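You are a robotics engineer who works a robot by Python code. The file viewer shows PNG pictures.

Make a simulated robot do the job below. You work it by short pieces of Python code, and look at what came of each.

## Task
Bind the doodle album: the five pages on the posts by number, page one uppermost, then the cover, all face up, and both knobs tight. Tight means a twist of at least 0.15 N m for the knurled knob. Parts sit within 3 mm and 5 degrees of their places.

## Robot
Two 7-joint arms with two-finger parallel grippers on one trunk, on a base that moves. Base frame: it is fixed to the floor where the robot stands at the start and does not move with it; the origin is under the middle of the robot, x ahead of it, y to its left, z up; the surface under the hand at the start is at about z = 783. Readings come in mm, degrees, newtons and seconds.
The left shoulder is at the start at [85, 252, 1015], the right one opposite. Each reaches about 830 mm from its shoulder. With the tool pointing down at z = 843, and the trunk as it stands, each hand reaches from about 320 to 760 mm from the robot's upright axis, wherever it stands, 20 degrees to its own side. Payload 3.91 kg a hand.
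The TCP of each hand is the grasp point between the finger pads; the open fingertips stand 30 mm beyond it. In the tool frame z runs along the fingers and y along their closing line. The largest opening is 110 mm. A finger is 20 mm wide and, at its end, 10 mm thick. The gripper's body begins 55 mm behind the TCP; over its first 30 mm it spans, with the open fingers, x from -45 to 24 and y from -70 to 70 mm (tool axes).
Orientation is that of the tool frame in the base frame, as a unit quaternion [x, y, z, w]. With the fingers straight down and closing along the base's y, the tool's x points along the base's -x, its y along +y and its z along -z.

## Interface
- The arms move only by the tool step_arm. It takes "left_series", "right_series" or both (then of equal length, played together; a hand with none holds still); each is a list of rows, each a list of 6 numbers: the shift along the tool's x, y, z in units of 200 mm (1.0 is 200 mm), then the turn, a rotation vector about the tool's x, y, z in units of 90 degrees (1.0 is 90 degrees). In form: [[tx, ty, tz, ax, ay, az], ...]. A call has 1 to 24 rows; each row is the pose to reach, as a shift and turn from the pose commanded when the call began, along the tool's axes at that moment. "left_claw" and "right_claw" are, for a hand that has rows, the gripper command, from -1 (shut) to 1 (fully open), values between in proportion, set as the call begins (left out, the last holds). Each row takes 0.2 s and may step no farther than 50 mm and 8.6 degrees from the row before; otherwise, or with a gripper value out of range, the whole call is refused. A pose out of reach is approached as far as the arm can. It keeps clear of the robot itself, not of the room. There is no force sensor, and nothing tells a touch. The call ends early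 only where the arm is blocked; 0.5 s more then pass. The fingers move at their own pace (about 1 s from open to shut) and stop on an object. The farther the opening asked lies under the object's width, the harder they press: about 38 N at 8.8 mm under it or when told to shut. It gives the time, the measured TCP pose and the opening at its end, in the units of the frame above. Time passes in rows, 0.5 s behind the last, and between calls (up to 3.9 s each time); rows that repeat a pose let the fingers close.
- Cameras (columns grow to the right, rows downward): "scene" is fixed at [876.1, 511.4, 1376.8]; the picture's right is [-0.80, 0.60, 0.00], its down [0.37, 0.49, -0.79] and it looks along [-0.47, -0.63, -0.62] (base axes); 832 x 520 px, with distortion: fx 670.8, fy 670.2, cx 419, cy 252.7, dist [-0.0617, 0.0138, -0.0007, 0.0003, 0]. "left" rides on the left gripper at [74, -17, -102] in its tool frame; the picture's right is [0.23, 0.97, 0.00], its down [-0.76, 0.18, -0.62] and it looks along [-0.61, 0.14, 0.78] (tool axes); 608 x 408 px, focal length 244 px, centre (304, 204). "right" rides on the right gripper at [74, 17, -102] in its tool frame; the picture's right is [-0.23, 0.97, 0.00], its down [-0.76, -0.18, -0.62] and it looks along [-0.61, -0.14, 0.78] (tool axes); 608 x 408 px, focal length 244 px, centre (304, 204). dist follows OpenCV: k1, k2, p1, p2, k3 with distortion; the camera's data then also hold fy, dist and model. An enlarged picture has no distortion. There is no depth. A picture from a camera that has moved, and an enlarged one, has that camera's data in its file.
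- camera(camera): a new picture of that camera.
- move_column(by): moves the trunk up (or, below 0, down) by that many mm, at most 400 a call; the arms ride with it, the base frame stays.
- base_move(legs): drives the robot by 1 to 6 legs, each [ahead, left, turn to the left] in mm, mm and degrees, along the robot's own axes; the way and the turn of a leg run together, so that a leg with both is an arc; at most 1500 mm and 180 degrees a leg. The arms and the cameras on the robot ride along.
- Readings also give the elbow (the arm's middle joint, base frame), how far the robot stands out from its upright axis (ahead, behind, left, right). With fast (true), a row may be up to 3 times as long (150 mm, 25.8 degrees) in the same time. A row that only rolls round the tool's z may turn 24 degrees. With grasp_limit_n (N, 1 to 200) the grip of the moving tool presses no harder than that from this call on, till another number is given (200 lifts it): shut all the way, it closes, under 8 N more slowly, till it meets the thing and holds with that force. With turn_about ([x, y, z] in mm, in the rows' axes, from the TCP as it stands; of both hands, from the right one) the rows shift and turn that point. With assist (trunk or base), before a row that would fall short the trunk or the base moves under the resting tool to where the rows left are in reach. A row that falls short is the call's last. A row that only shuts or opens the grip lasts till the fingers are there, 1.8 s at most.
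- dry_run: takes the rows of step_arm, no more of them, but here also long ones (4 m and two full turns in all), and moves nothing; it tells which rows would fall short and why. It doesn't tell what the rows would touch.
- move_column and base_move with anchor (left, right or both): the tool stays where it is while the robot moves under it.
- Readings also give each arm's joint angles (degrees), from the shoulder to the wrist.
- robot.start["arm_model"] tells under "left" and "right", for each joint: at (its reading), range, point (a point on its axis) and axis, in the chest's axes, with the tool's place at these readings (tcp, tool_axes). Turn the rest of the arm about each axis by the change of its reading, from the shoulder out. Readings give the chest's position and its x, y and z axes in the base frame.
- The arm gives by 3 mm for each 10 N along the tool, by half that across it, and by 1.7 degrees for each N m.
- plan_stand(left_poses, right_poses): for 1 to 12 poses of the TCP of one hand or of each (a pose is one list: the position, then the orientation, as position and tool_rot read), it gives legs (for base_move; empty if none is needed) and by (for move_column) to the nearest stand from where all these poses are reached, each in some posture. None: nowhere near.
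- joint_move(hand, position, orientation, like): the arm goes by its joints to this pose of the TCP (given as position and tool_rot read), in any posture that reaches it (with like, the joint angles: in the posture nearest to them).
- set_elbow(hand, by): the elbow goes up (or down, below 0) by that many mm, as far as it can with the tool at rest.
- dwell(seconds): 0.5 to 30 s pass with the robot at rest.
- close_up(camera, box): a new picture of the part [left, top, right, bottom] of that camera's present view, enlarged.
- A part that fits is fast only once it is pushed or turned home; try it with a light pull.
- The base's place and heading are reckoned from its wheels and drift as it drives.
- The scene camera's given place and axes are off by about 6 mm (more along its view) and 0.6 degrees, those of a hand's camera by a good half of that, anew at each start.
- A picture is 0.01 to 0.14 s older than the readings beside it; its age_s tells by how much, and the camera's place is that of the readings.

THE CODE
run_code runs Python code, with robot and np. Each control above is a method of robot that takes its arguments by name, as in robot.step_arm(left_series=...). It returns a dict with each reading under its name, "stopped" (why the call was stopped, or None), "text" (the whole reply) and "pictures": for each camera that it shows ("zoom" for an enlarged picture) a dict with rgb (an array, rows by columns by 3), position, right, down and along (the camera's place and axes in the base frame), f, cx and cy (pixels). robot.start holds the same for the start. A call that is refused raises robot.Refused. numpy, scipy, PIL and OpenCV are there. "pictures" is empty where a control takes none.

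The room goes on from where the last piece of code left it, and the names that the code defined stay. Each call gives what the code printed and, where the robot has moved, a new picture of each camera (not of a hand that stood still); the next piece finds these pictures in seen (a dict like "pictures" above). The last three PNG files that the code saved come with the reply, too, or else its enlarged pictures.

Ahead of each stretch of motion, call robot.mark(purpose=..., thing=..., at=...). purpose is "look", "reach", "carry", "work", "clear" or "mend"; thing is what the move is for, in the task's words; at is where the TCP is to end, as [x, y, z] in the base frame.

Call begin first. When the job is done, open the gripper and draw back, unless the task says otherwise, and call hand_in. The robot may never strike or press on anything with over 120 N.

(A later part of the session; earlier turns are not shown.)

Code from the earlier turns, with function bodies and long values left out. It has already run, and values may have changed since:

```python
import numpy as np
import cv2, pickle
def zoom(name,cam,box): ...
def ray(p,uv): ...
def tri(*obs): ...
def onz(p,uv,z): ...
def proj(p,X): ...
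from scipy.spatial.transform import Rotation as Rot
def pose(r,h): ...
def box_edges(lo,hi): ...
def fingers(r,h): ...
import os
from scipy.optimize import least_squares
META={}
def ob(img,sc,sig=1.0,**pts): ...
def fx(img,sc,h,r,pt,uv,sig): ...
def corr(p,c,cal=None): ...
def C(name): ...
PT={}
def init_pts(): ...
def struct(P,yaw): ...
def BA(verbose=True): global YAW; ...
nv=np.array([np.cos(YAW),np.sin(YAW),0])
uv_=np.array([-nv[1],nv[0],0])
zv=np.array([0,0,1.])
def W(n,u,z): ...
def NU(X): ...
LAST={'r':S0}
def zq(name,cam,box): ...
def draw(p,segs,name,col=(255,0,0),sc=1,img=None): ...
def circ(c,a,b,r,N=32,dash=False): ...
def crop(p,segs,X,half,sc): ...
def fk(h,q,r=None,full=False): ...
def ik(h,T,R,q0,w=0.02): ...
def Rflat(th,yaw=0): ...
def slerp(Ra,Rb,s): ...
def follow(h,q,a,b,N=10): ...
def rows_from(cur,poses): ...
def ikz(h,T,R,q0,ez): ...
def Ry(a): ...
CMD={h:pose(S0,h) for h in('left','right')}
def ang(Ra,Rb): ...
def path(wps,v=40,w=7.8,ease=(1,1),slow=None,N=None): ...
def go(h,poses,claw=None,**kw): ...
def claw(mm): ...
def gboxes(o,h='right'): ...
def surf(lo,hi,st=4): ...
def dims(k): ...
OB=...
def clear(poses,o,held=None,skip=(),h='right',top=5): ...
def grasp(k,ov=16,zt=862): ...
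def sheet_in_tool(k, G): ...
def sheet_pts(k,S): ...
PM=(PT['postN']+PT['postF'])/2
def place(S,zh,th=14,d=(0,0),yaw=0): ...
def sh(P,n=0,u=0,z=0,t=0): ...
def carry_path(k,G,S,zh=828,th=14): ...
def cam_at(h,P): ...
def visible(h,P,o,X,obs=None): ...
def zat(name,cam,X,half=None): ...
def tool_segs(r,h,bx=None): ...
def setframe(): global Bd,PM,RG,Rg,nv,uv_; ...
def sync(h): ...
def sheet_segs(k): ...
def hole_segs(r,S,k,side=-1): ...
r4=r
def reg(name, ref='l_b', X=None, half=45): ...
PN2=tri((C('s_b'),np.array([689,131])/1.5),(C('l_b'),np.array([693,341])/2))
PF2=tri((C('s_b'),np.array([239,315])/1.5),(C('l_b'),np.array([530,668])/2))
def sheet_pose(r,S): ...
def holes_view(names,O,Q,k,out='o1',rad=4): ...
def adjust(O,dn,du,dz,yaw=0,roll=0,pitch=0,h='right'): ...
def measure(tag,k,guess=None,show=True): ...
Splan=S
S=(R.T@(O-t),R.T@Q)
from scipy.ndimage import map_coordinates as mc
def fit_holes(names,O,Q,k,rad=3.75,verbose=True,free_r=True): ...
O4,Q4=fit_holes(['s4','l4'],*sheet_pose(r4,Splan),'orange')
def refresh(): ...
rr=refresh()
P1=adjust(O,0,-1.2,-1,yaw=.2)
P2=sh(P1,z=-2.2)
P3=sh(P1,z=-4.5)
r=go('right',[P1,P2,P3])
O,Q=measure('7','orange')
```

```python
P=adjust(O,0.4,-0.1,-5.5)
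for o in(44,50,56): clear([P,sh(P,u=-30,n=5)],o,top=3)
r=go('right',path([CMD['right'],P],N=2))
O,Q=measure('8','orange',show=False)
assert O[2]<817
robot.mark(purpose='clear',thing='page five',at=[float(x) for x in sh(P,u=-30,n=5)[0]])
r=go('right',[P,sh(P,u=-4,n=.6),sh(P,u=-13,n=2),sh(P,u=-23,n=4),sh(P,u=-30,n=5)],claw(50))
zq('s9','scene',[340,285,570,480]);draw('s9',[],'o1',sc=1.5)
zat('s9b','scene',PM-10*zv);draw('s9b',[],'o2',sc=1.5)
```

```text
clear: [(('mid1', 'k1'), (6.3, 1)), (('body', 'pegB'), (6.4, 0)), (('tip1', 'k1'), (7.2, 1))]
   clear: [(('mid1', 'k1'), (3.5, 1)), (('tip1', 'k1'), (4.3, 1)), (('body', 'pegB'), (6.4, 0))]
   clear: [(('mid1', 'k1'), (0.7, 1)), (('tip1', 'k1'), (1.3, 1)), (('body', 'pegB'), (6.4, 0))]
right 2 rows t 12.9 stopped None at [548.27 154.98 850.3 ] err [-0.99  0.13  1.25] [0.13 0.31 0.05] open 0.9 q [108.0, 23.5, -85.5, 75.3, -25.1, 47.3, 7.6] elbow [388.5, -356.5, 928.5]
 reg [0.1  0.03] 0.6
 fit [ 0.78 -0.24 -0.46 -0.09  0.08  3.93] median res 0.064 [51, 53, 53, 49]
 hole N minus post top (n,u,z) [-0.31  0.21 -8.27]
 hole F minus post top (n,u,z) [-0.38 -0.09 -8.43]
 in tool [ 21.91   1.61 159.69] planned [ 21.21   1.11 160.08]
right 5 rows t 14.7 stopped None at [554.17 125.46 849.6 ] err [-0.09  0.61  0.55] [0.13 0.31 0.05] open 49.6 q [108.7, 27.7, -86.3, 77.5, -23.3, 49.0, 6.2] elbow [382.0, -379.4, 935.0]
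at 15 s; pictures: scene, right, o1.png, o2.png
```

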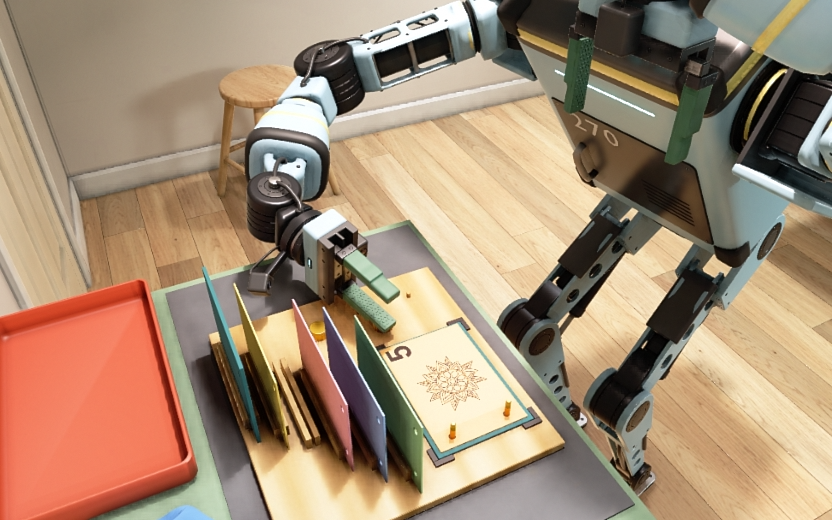

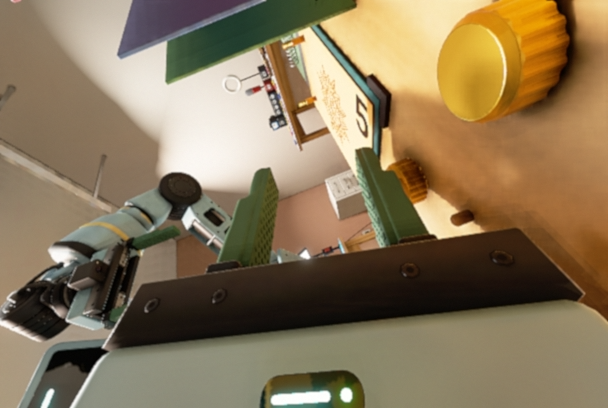

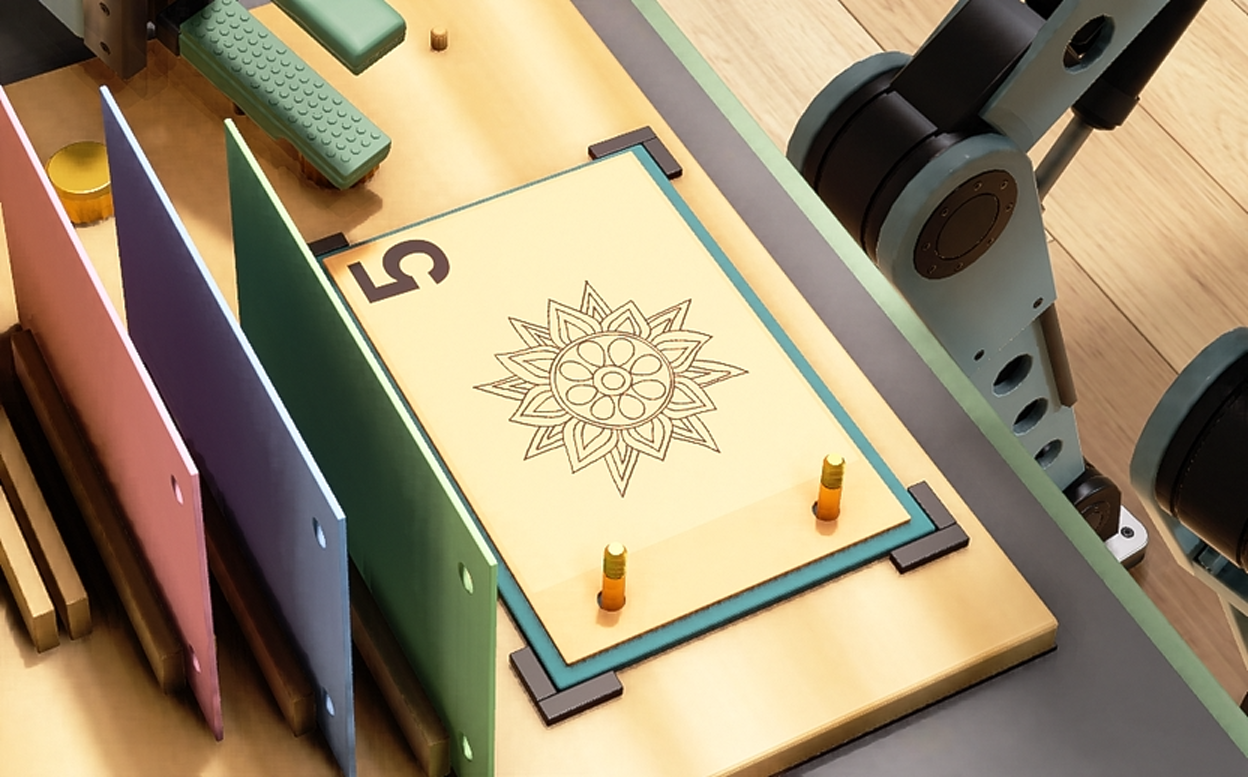

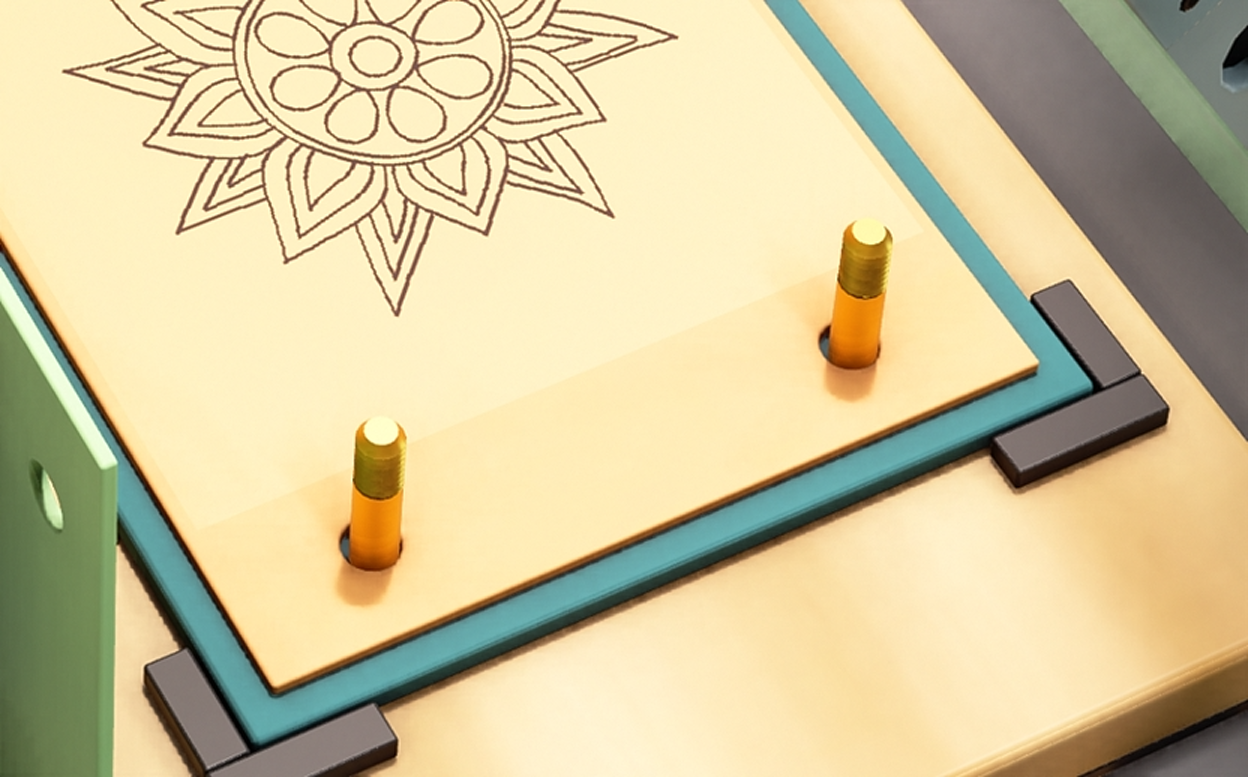

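```python
OB['stack']=([460,163,798],[568,322,800.3])
def reach_path(G,o):
    c=CMD['right'];a,b=NU(c[0]),NU(sh(G,t=-32)[0])
    um=min(a[1],b[1])
    m1=(W(a[0]+.12*(b[0]-a[0]),a[1]+.35*(um-8-a[1]),a[2]+20),slerp(c[1],G[1],.15))
    m2=(W(a[0]+.72*(b[0]-a[0]),um-10,b[2]+6),slerp(c[1],G[1],.78))
    wp=[c,m1,m2,sh(G,t=-32),G]
    p=path(wp,v=42,w=8.2,slow={3:3.5})
    print(' rows',len(p));clear(p[:3],o,top=3);clear(p[3:],10,top=7)
    print(robot.dry_run(right_series=rows_from(CMD['right'],p))['text'])
    return p
G=grasp('blue');p=reach_path(G,50)
for P in p: print(NU(P[0]),round(ang(P[1],G[1]),1))
```

```text
rows 16
   clear: [(('tip1', 'k1'), (9.1, 0)), (('mid1', 'k1'), (9.7, 0)), (('tip1', 'album'), (16.6, 0))]
   clear: [(('tip1', 'blue'), (4.0, 12)), (('mid1', 'pink'), (4.0, 10)), (('tip-1', 'blue'), (4.0, 11)), (('tip1', 'pink'), (9.0, 9)), (('mid1', 'blue'), (9.6, 12)), (('mid-1', 'blue'), (9.6, 12)), (('tip-1', 'green'), (11.2, 12))]
every row is in reach
[556.48 124.08 855.13] 87.5
[560.8  122.69 865.59] 80.9
[566.21 121.34 871.71] 73.1
[571.75 120.01 876.19] 65.3
[577.42 118.68 880.09] 57.6
[583.27 117.44 883.36] 49.8
[589.33 116.37 885.95] 42.0
[595.66 115.53 887.82] 34.3
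[602.3  115.   888.92] 26.5
[609.32 114.89 889.19] 18.7
[617.21 116.18 888.37] 11.0
[625.55 119.75 886.28] 3.2
[629.05 131.31 880.85] 0.0
[629.05 142.02 877.02] 0.0
[629.05 151.14 873.79] 0.0
[629.05 155.42 872.26] 0.0
at 15 s; pictures: scene
```

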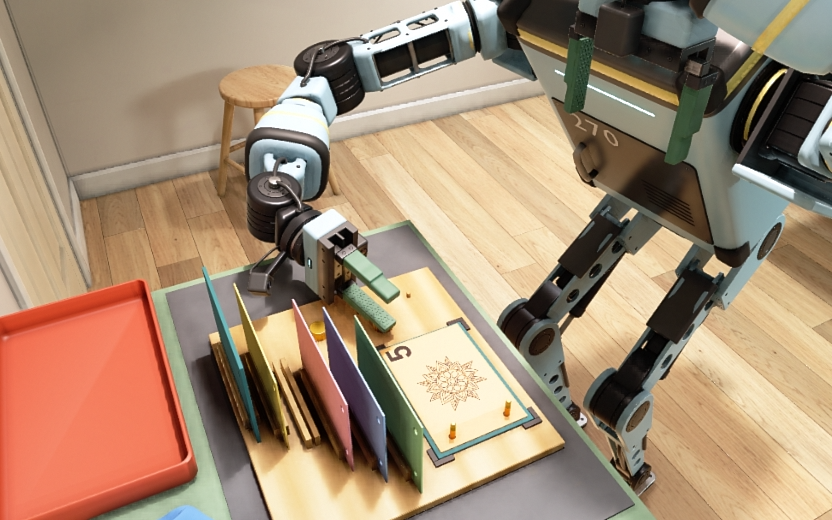

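```python
def reach_path(G,o,oo=10):
    c=CMD['right'];a,b=NU(c[0]),NU(sh(G,t=-38)[0])
    um=min(a[1],b[1])
    m1=(W(a[0]+.12*(b[0]-a[0]),a[1]+.3*(um-4-a[1]),a[2]+20),slerp(c[1],G[1],.15))
    m2=(W(a[0]+.78*(b[0]-a[0]),um-5,b[2]+4),slerp(c[1],G[1],.8))
    wp=[c,m1,m2,sh(G,t=-38),G]
    p=path(wp,v=42,w=8.2,slow={3:3.8})
    print(' rows',len(p));clear(p[:3],o,top=3);clear(p[3:],oo,top=7)
    t=robot.dry_run(right_series=rows_from(CMD['right'],p))['text'];print(t);assert 'every row' in t
    return p
def grab(k,G,thing,o_prev,oo=10):
    p=reach_path(G,o_prev,oo)
    robot.mark(purpose='reach',thing=thing,at=[float(x) for x in G[0]])
    r=go('right',p,claw(oo))
    e=NU(pose(r,'right')[0]-G[0]);assert np.abs(e).max()<3,e
    r=go('right',[G],-1)
    zq('rg','right',[240,70,400,230]);draw('rg',fingers(r,'right')+sheet_segs(k),'o1',sc=1.5)
    return r
r=grab('blue',G,'page four',50)
```

```text
rows 17
   clear: [(('tip1', 'k1'), (9.1, 0)), (('mid1', 'k1'), (9.6, 0)), (('tip1', 'album'), (16.5, 0))]
   clear: [(('tip1', 'blue'), (4.0, 13)), (('mid1', 'pink'), (4.0, 12)), (('tip-1', 'blue'), (4.0, 12)), (('tip1', 'pink'), (9.0, 9)), (('mid1', 'blue'), (9.6, 13)), (('mid-1', 'blue'), (9.6, 13)), (('tip-1', 'green'), (11.2, 13))]
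every row is in reach
right 17 rows t 18.5 stopped None at [629.26 154.31 874.4 ] err [ 0.21 -1.11  2.14] [-0.06  0.15  0.14] open 9.6 q [108.6, 23.3, -76.8, 74.9, -55.2, 36.3, -55.5] elbow [391.2, -356.4, 934.1]
right 1 rows t 19.1 stopped None at [629.14 154.39 874.3 ] err [ 0.09 -1.03  2.04] [-0.06  0.15  0.14] open 1.0 q [108.6, 23.3, -76.8, 74.9, -55.2, 36.4, -55.5] elbow [391.2, -356.4, 934.1]
at 19 s; pictures: scene, right, o1.png
```

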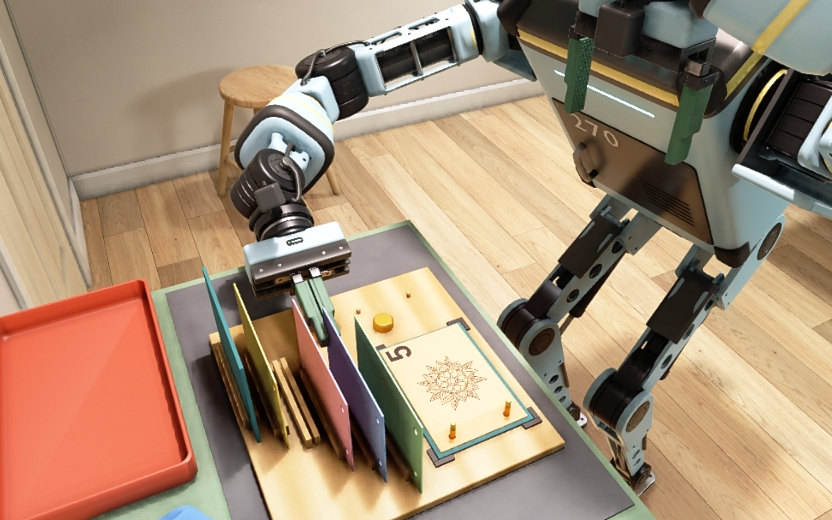

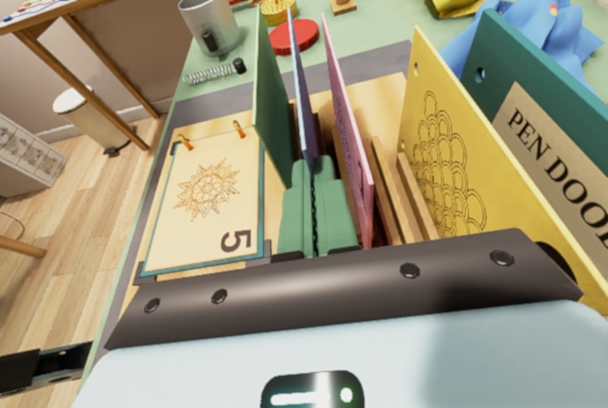

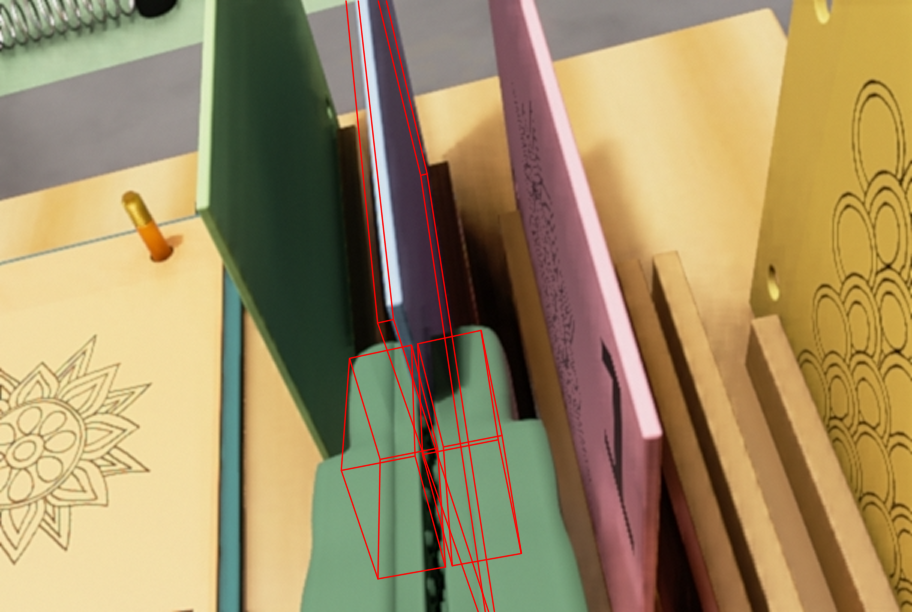

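```python
zat('sa','scene',PT['t1']+W(0,20,-10));draw('sa',fingers(r,'right')+sheet_segs('blue')+sheet_segs('green'),'o1',sc=1.5)
zat('sb','scene',PT['T1']+W(0,0,-50));draw('sb',sheet_segs('blue')+sheet_segs('green'),'o2',sc=1.5)
draw('rg',sheet_segs('pink')+sheet_segs('green')+sheet_segs('blue'),'o3',sc=2)
```

```text
at 19 s; pictures: o1.png, o2.png, o3.png
```

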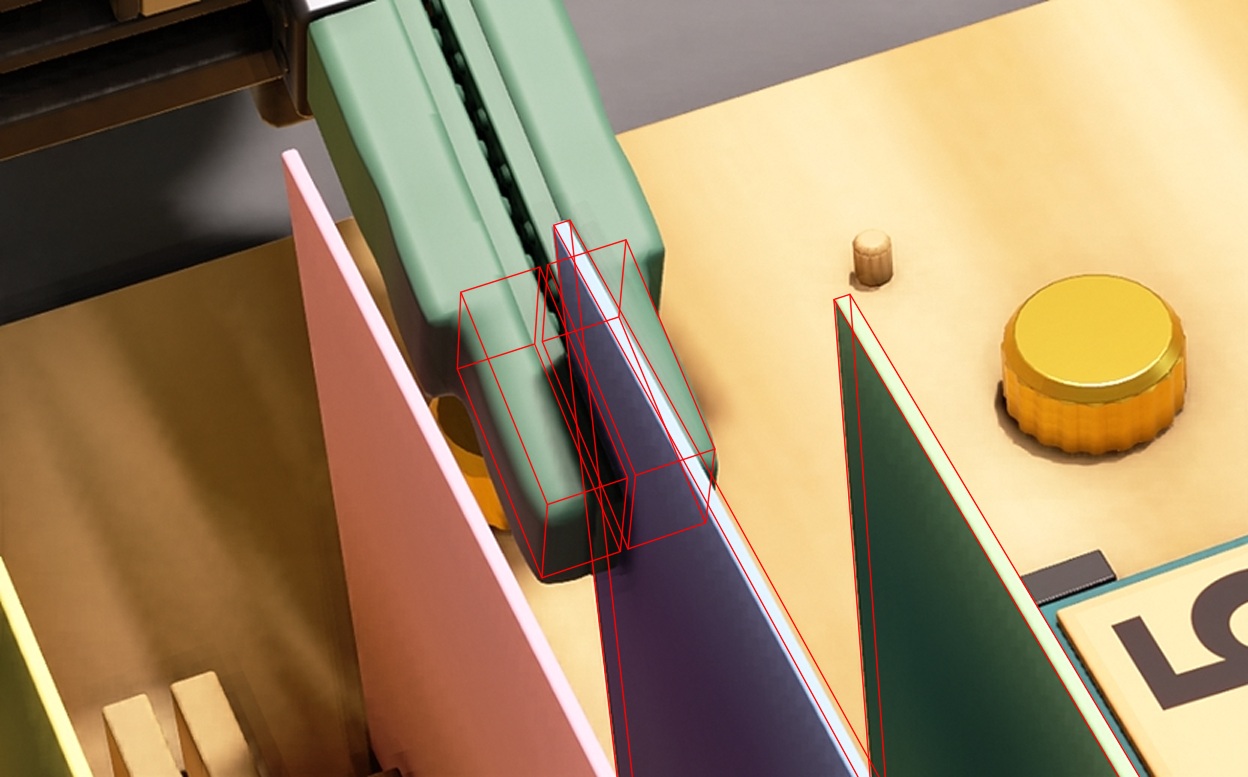

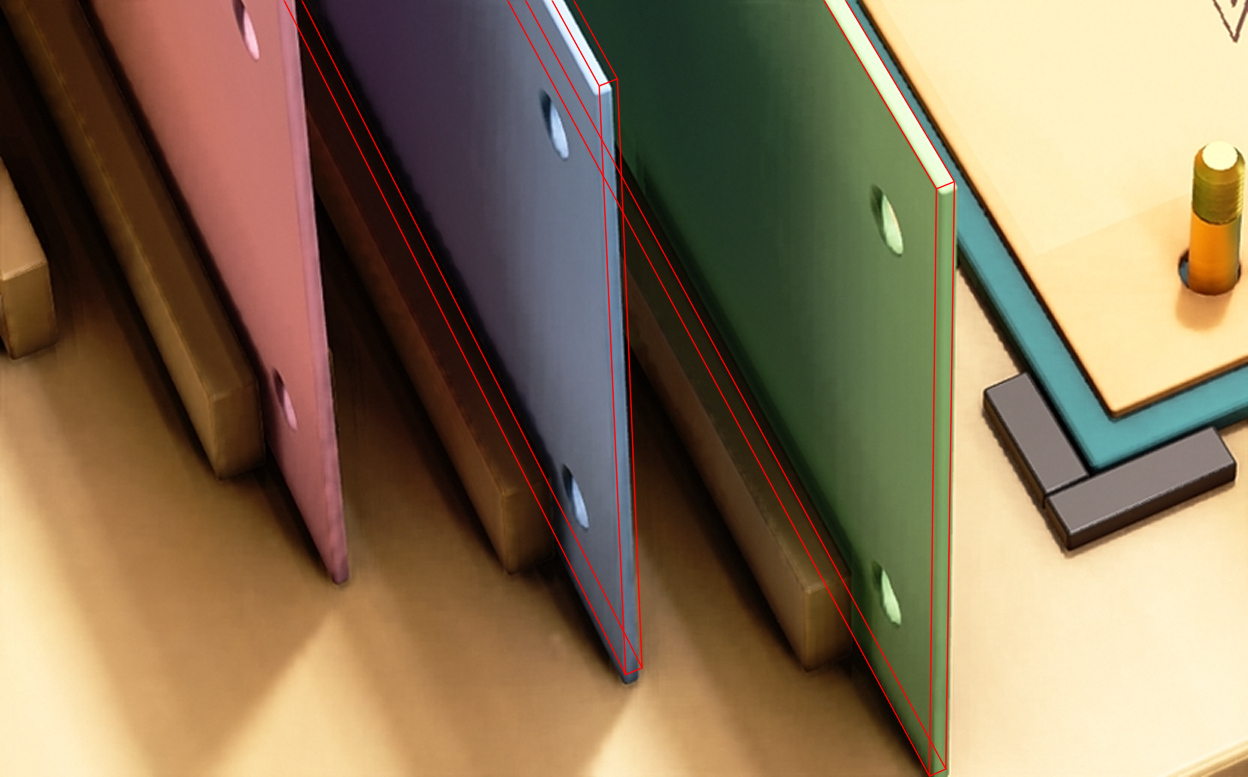

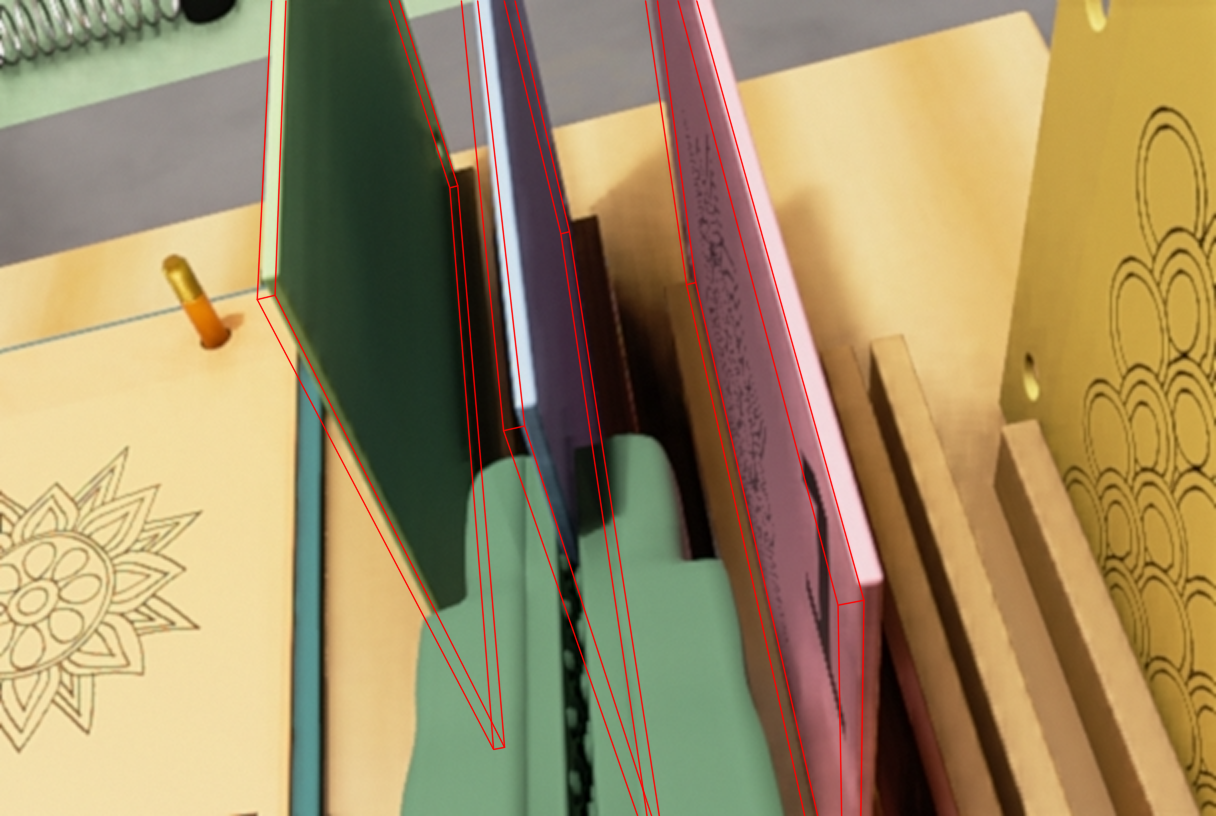

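```python
def carry(k,G,thing,d=(-1.2,-.9),zh=827.5,th=13):
    global S
    S=sheet_in_tool(k,G)
    wp=carry_path(k,G,S,zh=zh,th=th);wp[-1]=sh(wp[-1],n=d[0],u=d[1]);wp[-2]=sh(wp[-2],n=d[0],u=d[1])
    p=path(wp,v=42,w=7.8,slow={0:2,5:2.4});print(' rows',len(p))
    clear(p,2,sheet_pts(k,S),skip=(k,'rail'+k,'board'))
    t=robot.dry_run(right_series=rows_from(CMD['right'],p))['text'];print(t);assert 'every row' in t
    robot.mark(purpose='carry',thing=thing,at=[float(x) for x in wp[-1][0]])
    r=go('right',p);del OB[k];return r
def cmd_sheet():
    T,R=CMD['right'];return T+R@S[0],R@S[1]
r=carry('blue',G,'page four')
o,q=cmd_sheet();O,Q=measure('10','blue',(o+W(1.2,.9,0),q))
```

```text
rows 18
   clear: [(('held', 'postN'), (3.4, 17)), (('held', 'postF'), (3.4, 17)), (('mid1', 'pink'), (8.0, 0)), (('tip1', 'pink'), (13.0, 0)), (('held', 'railgreen'), (14.0, 0))]
every row is in reach
right 18 rows t 23.1 stopped None at [539.   155.53 863.1 ] err [0.6  0.13 0.55] [-0.05  0.52 -0.08] open 1.0 q [110.1, 25.1, -86.7, 79.9, -24.8, 44.2, 9.4] elbow [389.5, -367.2, 936.4]
 reg [ 0.22 -0.19] 0.59
 fit [ 0.29  0.03 -0.03 -0.4  -0.19  3.65] median res 0.026 [57, 55, 59, 54]
 hole N minus post top (n,u,z) [0.37 0.29 5.26]
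 hole F minus post top (n,u,z) [ 0.3  -0.25  5.47]
 in tool [ 29.29   0.3  155.86] planned [ 29.55   0.   155.04]
at 23 s; pictures: scene, right, o1.png
```

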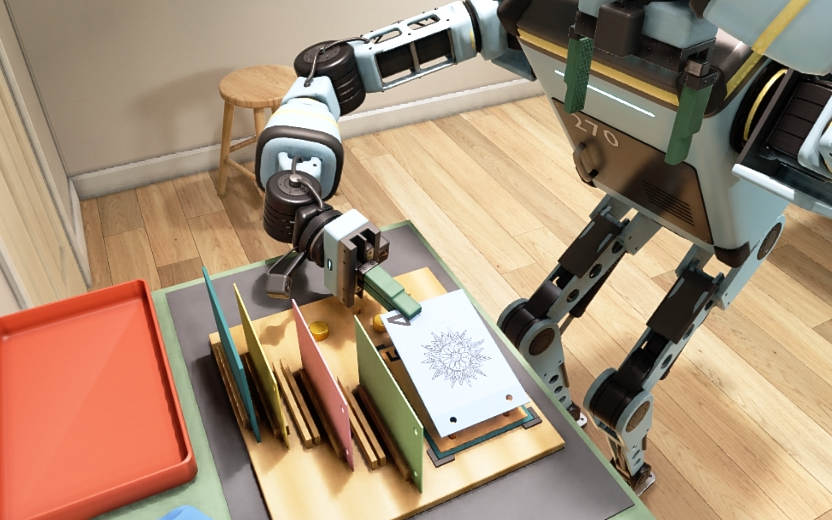

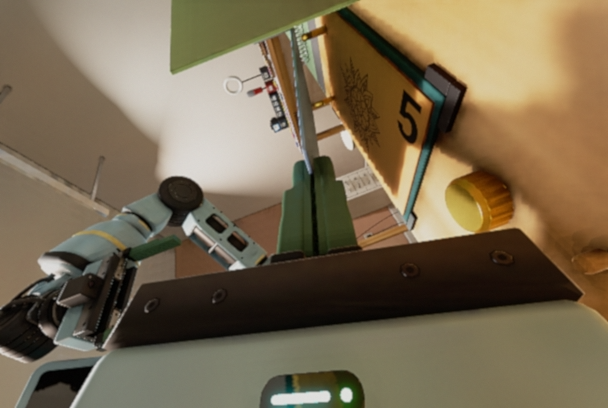

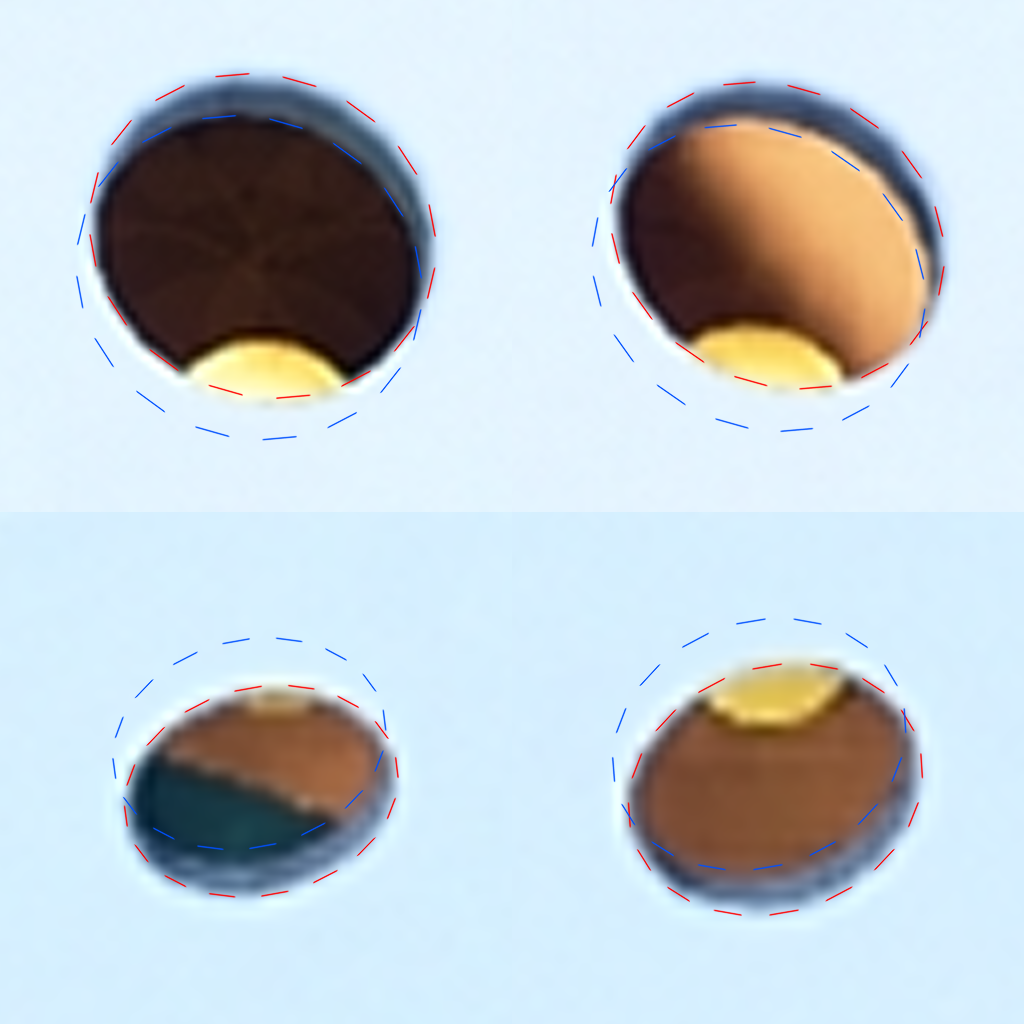

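```python
def lower(O,Q,k,tag,zend=814,bias=(.2,-.3)):
    e=NU(O-(PN2[0]+PF2[0])/2);yaw=-np.degrees(np.arctan2(Q[:,0]@uv_,Q[:,0]@nv));dz=zend-O[2]
    P0=adjust(O,-e[0]+bias[0],-e[1]+bias[1],0,yaw=yaw);print(' corr',e,round(yaw,2),round(dz,1))
    first=-(e[2]-3) if e[2]>3 else 0
    zs=[first]+list(first+(dz-first)*np.array([.22,.48,.76,1]))
    P=[sh(P0,z=z) for z in zs];clear(P[-1:],2,top=2)
    r=go('right',P)
    O2,Q2=measure(tag,k,(O+W(-e[0],-e[1],dz),Q));return O2,Q2
O,Q=lower(O,Q,'blue','11');draw('s11',[],'o2',sc=1)
```

```text
corr [0.34 0.02 5.37] 0.36 -13.5
   clear: [(('body', 'pegB'), (6.7, 0)), (('body', 'board'), (10.3, 0))]
right 5 rows t 24.4 stopped None at [538.84 156.32 851.  ] err [-0.38  1.08  1.92] [ 0.12  0.31 -0.15] open 1.0 q [108.7, 24.4, -86.5, 78.3, -25.0, 45.2, 7.9] elbow [386.4, -362.3, 932.2]
 reg [ 0.19 -0.01] 0.58
 fit [-0.69  0.2   0.66  0.49  0.04  3.96] median res 0.079 [50, 51, 51, 47]
 hole N minus post top (n,u,z) [-0.66  0.19 -7.52]
 hole F minus post top (n,u,z) [-0.73  0.21 -7.36]
 in tool [ 29.83   1.57 155.46] planned [ 29.55   0.   155.04]
at 24 s; pictures: scene, right, o1.png, o2.png
```

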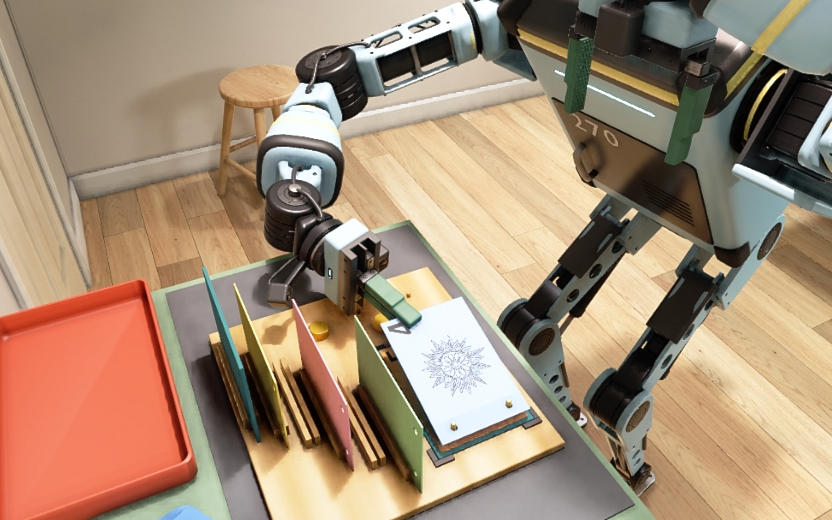

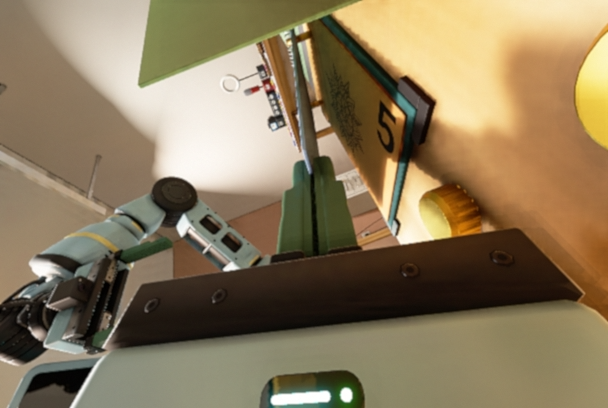

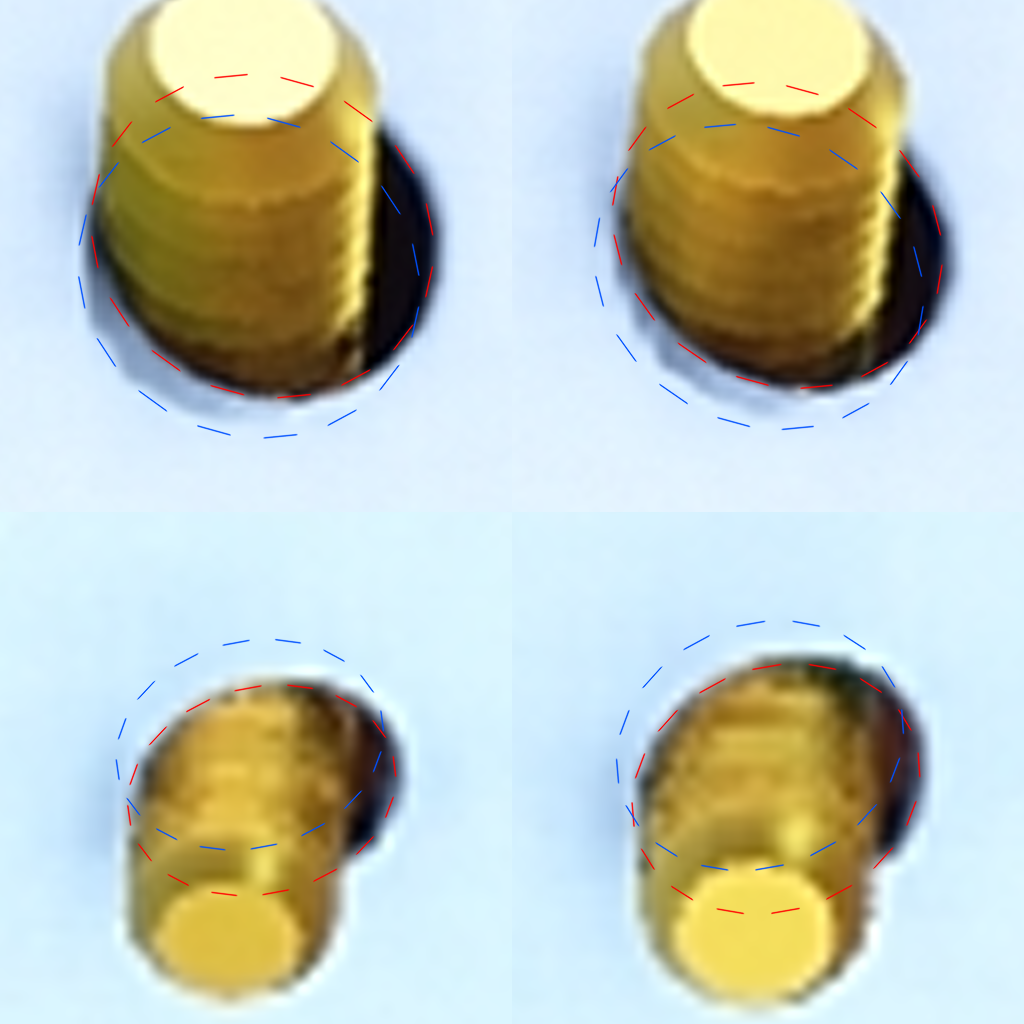

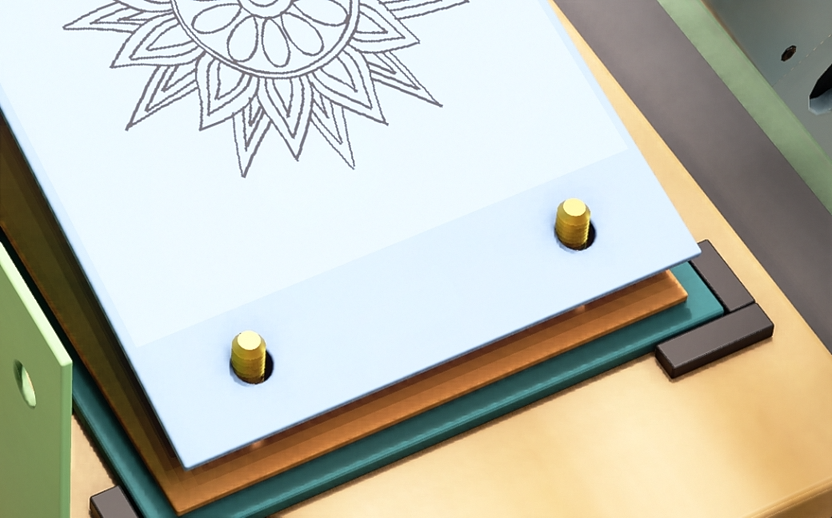

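```python
def release(thing,o=48):
    P=CMD['right'];ps=[P,sh(P,u=-4,n=.6),sh(P,u=-13,n=2),sh(P,u=-23,n=4),sh(P,u=-30,n=5)]
    clear(ps,o,top=3)
    robot.mark(purpose='clear',thing=thing,at=[float(x) for x in ps[-1][0]])
    r=go('right',ps,claw(o))
    zq('s9','scene',[340,285,570,480]);draw('s9',[],'o2',sc=1.2)
    OB['stack'][1][2]+=2
    return r
r=release('page four')
```

```text
clear: [(('mid1', 'k1'), (3.7, 3)), (('tip1', 'k1'), (5.3, 4)), (('body', 'pegB'), (5.8, 1))]
right 5 rows t 26.2 stopped None at [544.3 125.9 850.9] err [0.09 0.66 1.82] [ 0.12  0.31 -0.15] open 48.1 q [108.2, 28.7, -85.8, 80.6, -24.9, 47.2, 7.3] elbow [380.7, -383.9, 931.9]
at 26 s; pictures: scene, right, o2.png
```

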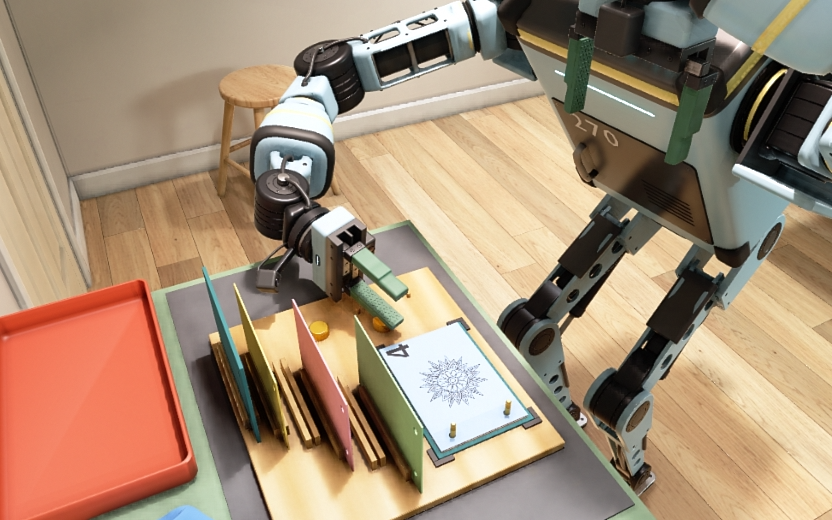

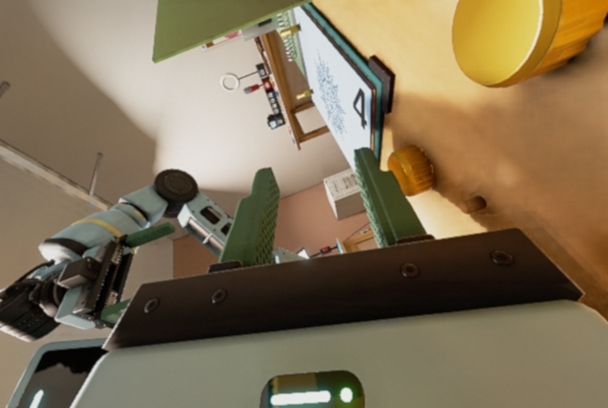

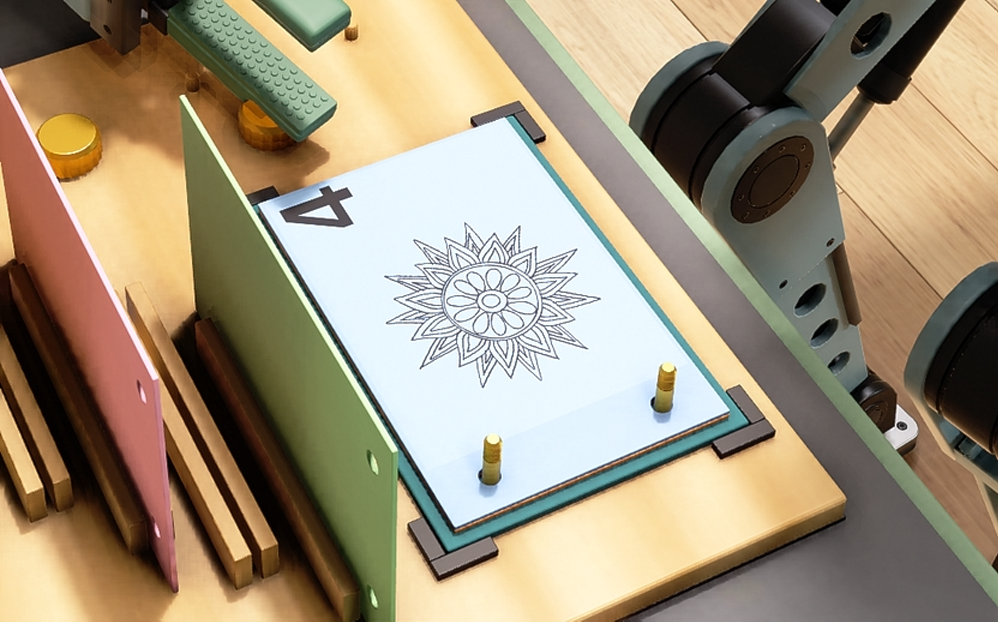

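```python
G=grasp('yellow');p=reach_path(G,48,9.5)
for P in p: print(NU(P[0]),round(ang(P[1],G[1]),1))
```

```text
rows 17
   clear: [(('tip1', 'k1'), (8.8, 0)), (('mid1', 'k1'), (10.5, 0)), (('body', 'board'), (18.5, 0))]
   clear: [(('mid1', 'cover'), (3.4, 13)), (('tip1', 'yellow'), (3.7, 13)), (('tip-1', 'yellow'), (3.7, 11)), (('tip1', 'cover'), (8.4, 13)), (('mid1', 'yellow'), (9.5, 13)), (('mid-1', 'yellow'), (9.5, 13)), (('hold1', 'cover'), (20.5, 13))]
every row is in reach
[548.86 117.97 855.09] 87.2
[557.96 105.01 865.49] 80.7
[569.7   93.14 871.56] 73.1
[582.27  81.78 875.92] 65.4
[595.47  70.67 879.73] 57.8
[609.17  60.34 882.95] 50.1
[623.25  51.28 885.55] 42.5
[637.58  44.01 887.49] 34.8
[652.03  39.03 888.73] 27.2
[666.46  36.85 889.25] 19.5
[681.06  37.17 888.93] 11.9
[695.99  38.62 887.71] 4.2
[704.24  45.91 883.52] 0.0
[704.24  55.62 880.  ] 0.0
[704.24  65.35 876.57] 0.0
[704.24  73.62 873.65] 0.0
[704.24  77.51 872.26] 0.0
at 26 s; pictures: scene
```

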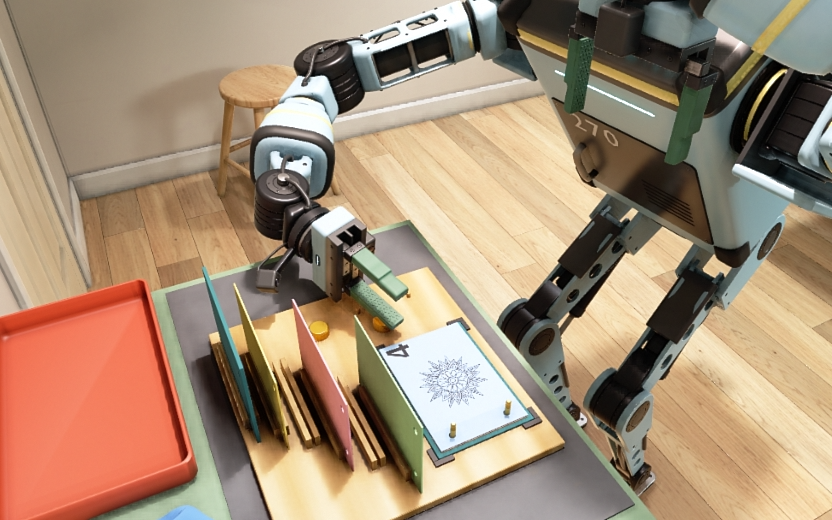

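```python
G=sh(grasp('yellow'),n=-.5)
r=grab('yellow',G,'page three',48,9.6)
assert .4<r['right_opening']<3
os.replace('o1.png','o3.png')
r=carry('yellow',sh(G,n=0),'page three',d=(-1.4,-.9))
o,q=cmd_sheet();O,Q=measure('12','yellow',(o+W(1.4,.9,0),q))
```

```text
rows 17
   clear: [(('tip1', 'k1'), (8.8, 0)), (('mid1', 'k1'), (10.5, 0)), (('body', 'board'), (18.5, 0))]
   clear: [(('tip1', 'yellow'), (3.3, 13)), (('mid1', 'cover'), (3.8, 11)), (('tip-1', 'yellow'), (4.3, 13)), (('tip1', 'cover'), (8.8, 9)), (('mid1', 'yellow'), (9.4, 13)), (('mid-1', 'yellow'), (9.8, 13)), (('hold1', 'cover'), (20.6, 13))]
every row is in reach
right 17 rows t 29.9 stopped None at [702.71  76.62 873.9 ] err [-1.03 -0.89  1.64] [-0.14  0.09  0.09] open 10.3 q [108.4, 24.1, -69.9, 57.2, -47.2, 53.1, -70.5] elbow [393.2, -360.7, 936.2]
right 1 rows t 30.4 stopped None at [703.22  76.62 873.8 ] err [-0.52 -0.89  1.54] [-0.16 -0.01 -0.03] open 0.6 q [108.4, 24.1, -69.9, 57.2, -47.3, 53.0, -70.6] elbow [393.2, -360.7, 936.2]
 rows 18
   clear: [(('held', 'postN'), (3.4, 17)), (('held', 'postF'), (3.4, 17)), (('mid1', 'cover'), (7.6, 0)), (('tip1', 'cover'), (12.6, 0)), (('held', 'railorange'), (14.0, 0))]
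every row is in reach
right 18 rows t 34.4 stopped None at [536.98 155.96 865.5 ] err [-1.22  0.44  2.47] [-0.06  0.28 -0.18] open 0.6 q [111.0, 25.4, -87.2, 80.7, -24.4, 43.8, 9.8] elbow [390.3, -368.8, 939.7]
 reg [ 0.12 -0.13] 0.58
 fit [-2.38  1.2   1.17 -0.31 -0.11  3.67] median res 0.085 [66, 72, 54, 53]
 hole N minus post top (n,u,z) [-2.3   1.41  6.51]
 hole F minus post top (n,u,z) [-2.38  0.96  6.63]
 in tool [ 29.64   1.31 156.9 ] planned [ 29.55   0.5  155.04]
at 34 s; pictures: scene, right, o3.png, o1.png
```

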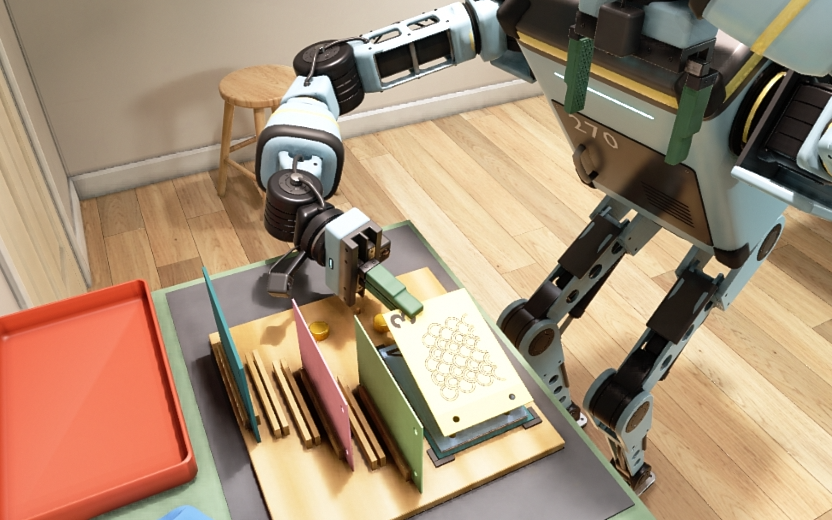

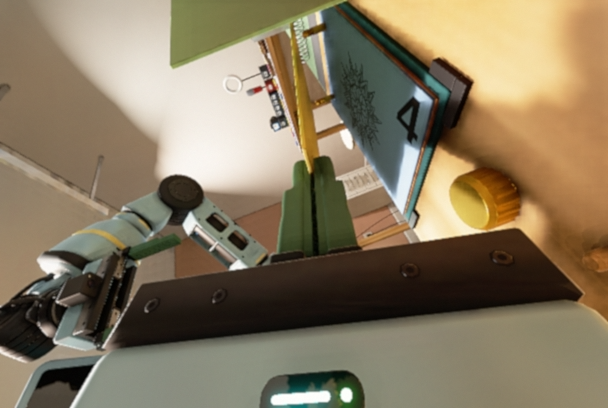

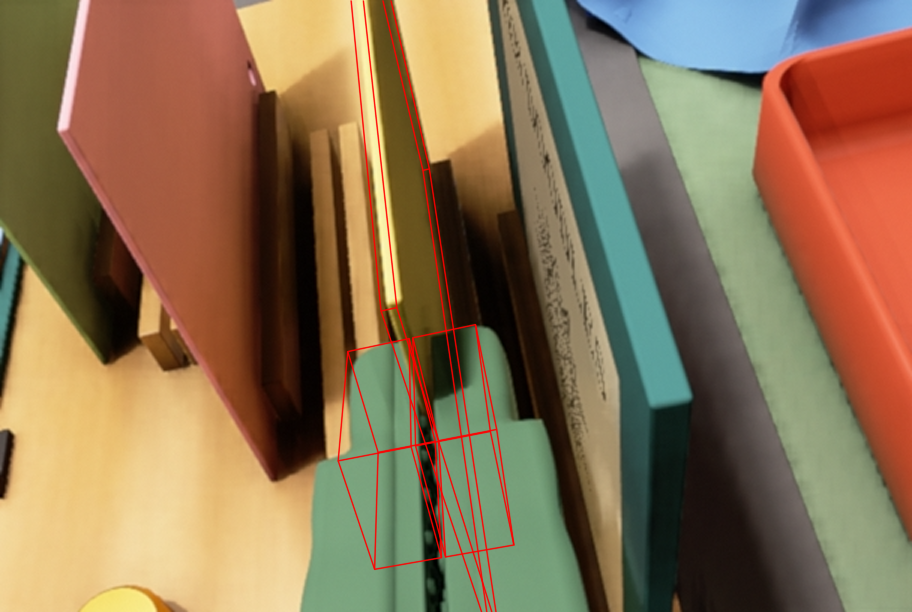

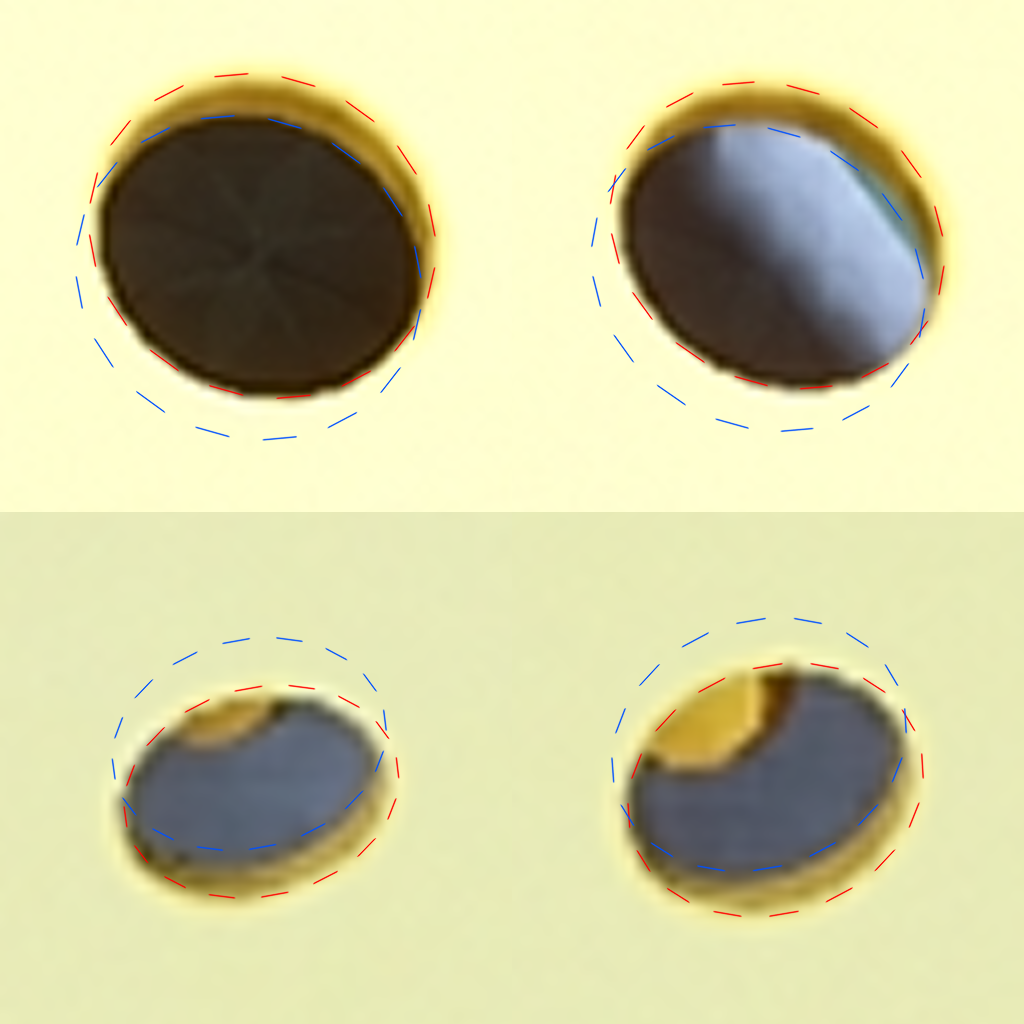

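```python
def settle(O,Q,k,tag,zrel=3.2,bias=(0,0)):
    e=NU(O-(PN2[0]+PF2[0])/2);yaw=-np.degrees(np.arctan2(Q[:,0]@uv_,Q[:,0]@nv));dz=min(0,zrel-e[2])
    P=adjust(O,-e[0]+bias[0],-e[1]+bias[1],dz,yaw=yaw)
    r=go('right',path([CMD['right'],P],N=2))
    return measure(tag,k,(O+W(-e[0],-e[1],dz),Q))
O,Q=settle(O,Q,'yellow','13')
```

```text
right 2 rows t 35.3 stopped None at [540.29 155.17 860.4 ] err [-1.01  0.71  0.74] [-0.04  0.56 -0.12] open 0.6 q [110.7, 25.1, -87.0, 79.7, -24.4, 44.4, 9.2] elbow [391.4, -365.7, 934.6]
 reg [0.46 0.05] 0.56
 fit [ 0.79  0.64 -0.43 -0.08 -0.16  3.63] median res 0.039 [48, 46, 54, 51]
 hole N minus post top (n,u,z) [0.83 0.89 2.62]
 hole F minus post top (n,u,z) [0.75 0.39 2.92]
 in tool [ 2.945e+01 -1.000e-02  1.569e+02] planned [ 29.55   0.5  155.04]
at 35 s; pictures: scene, right, o1.png
```

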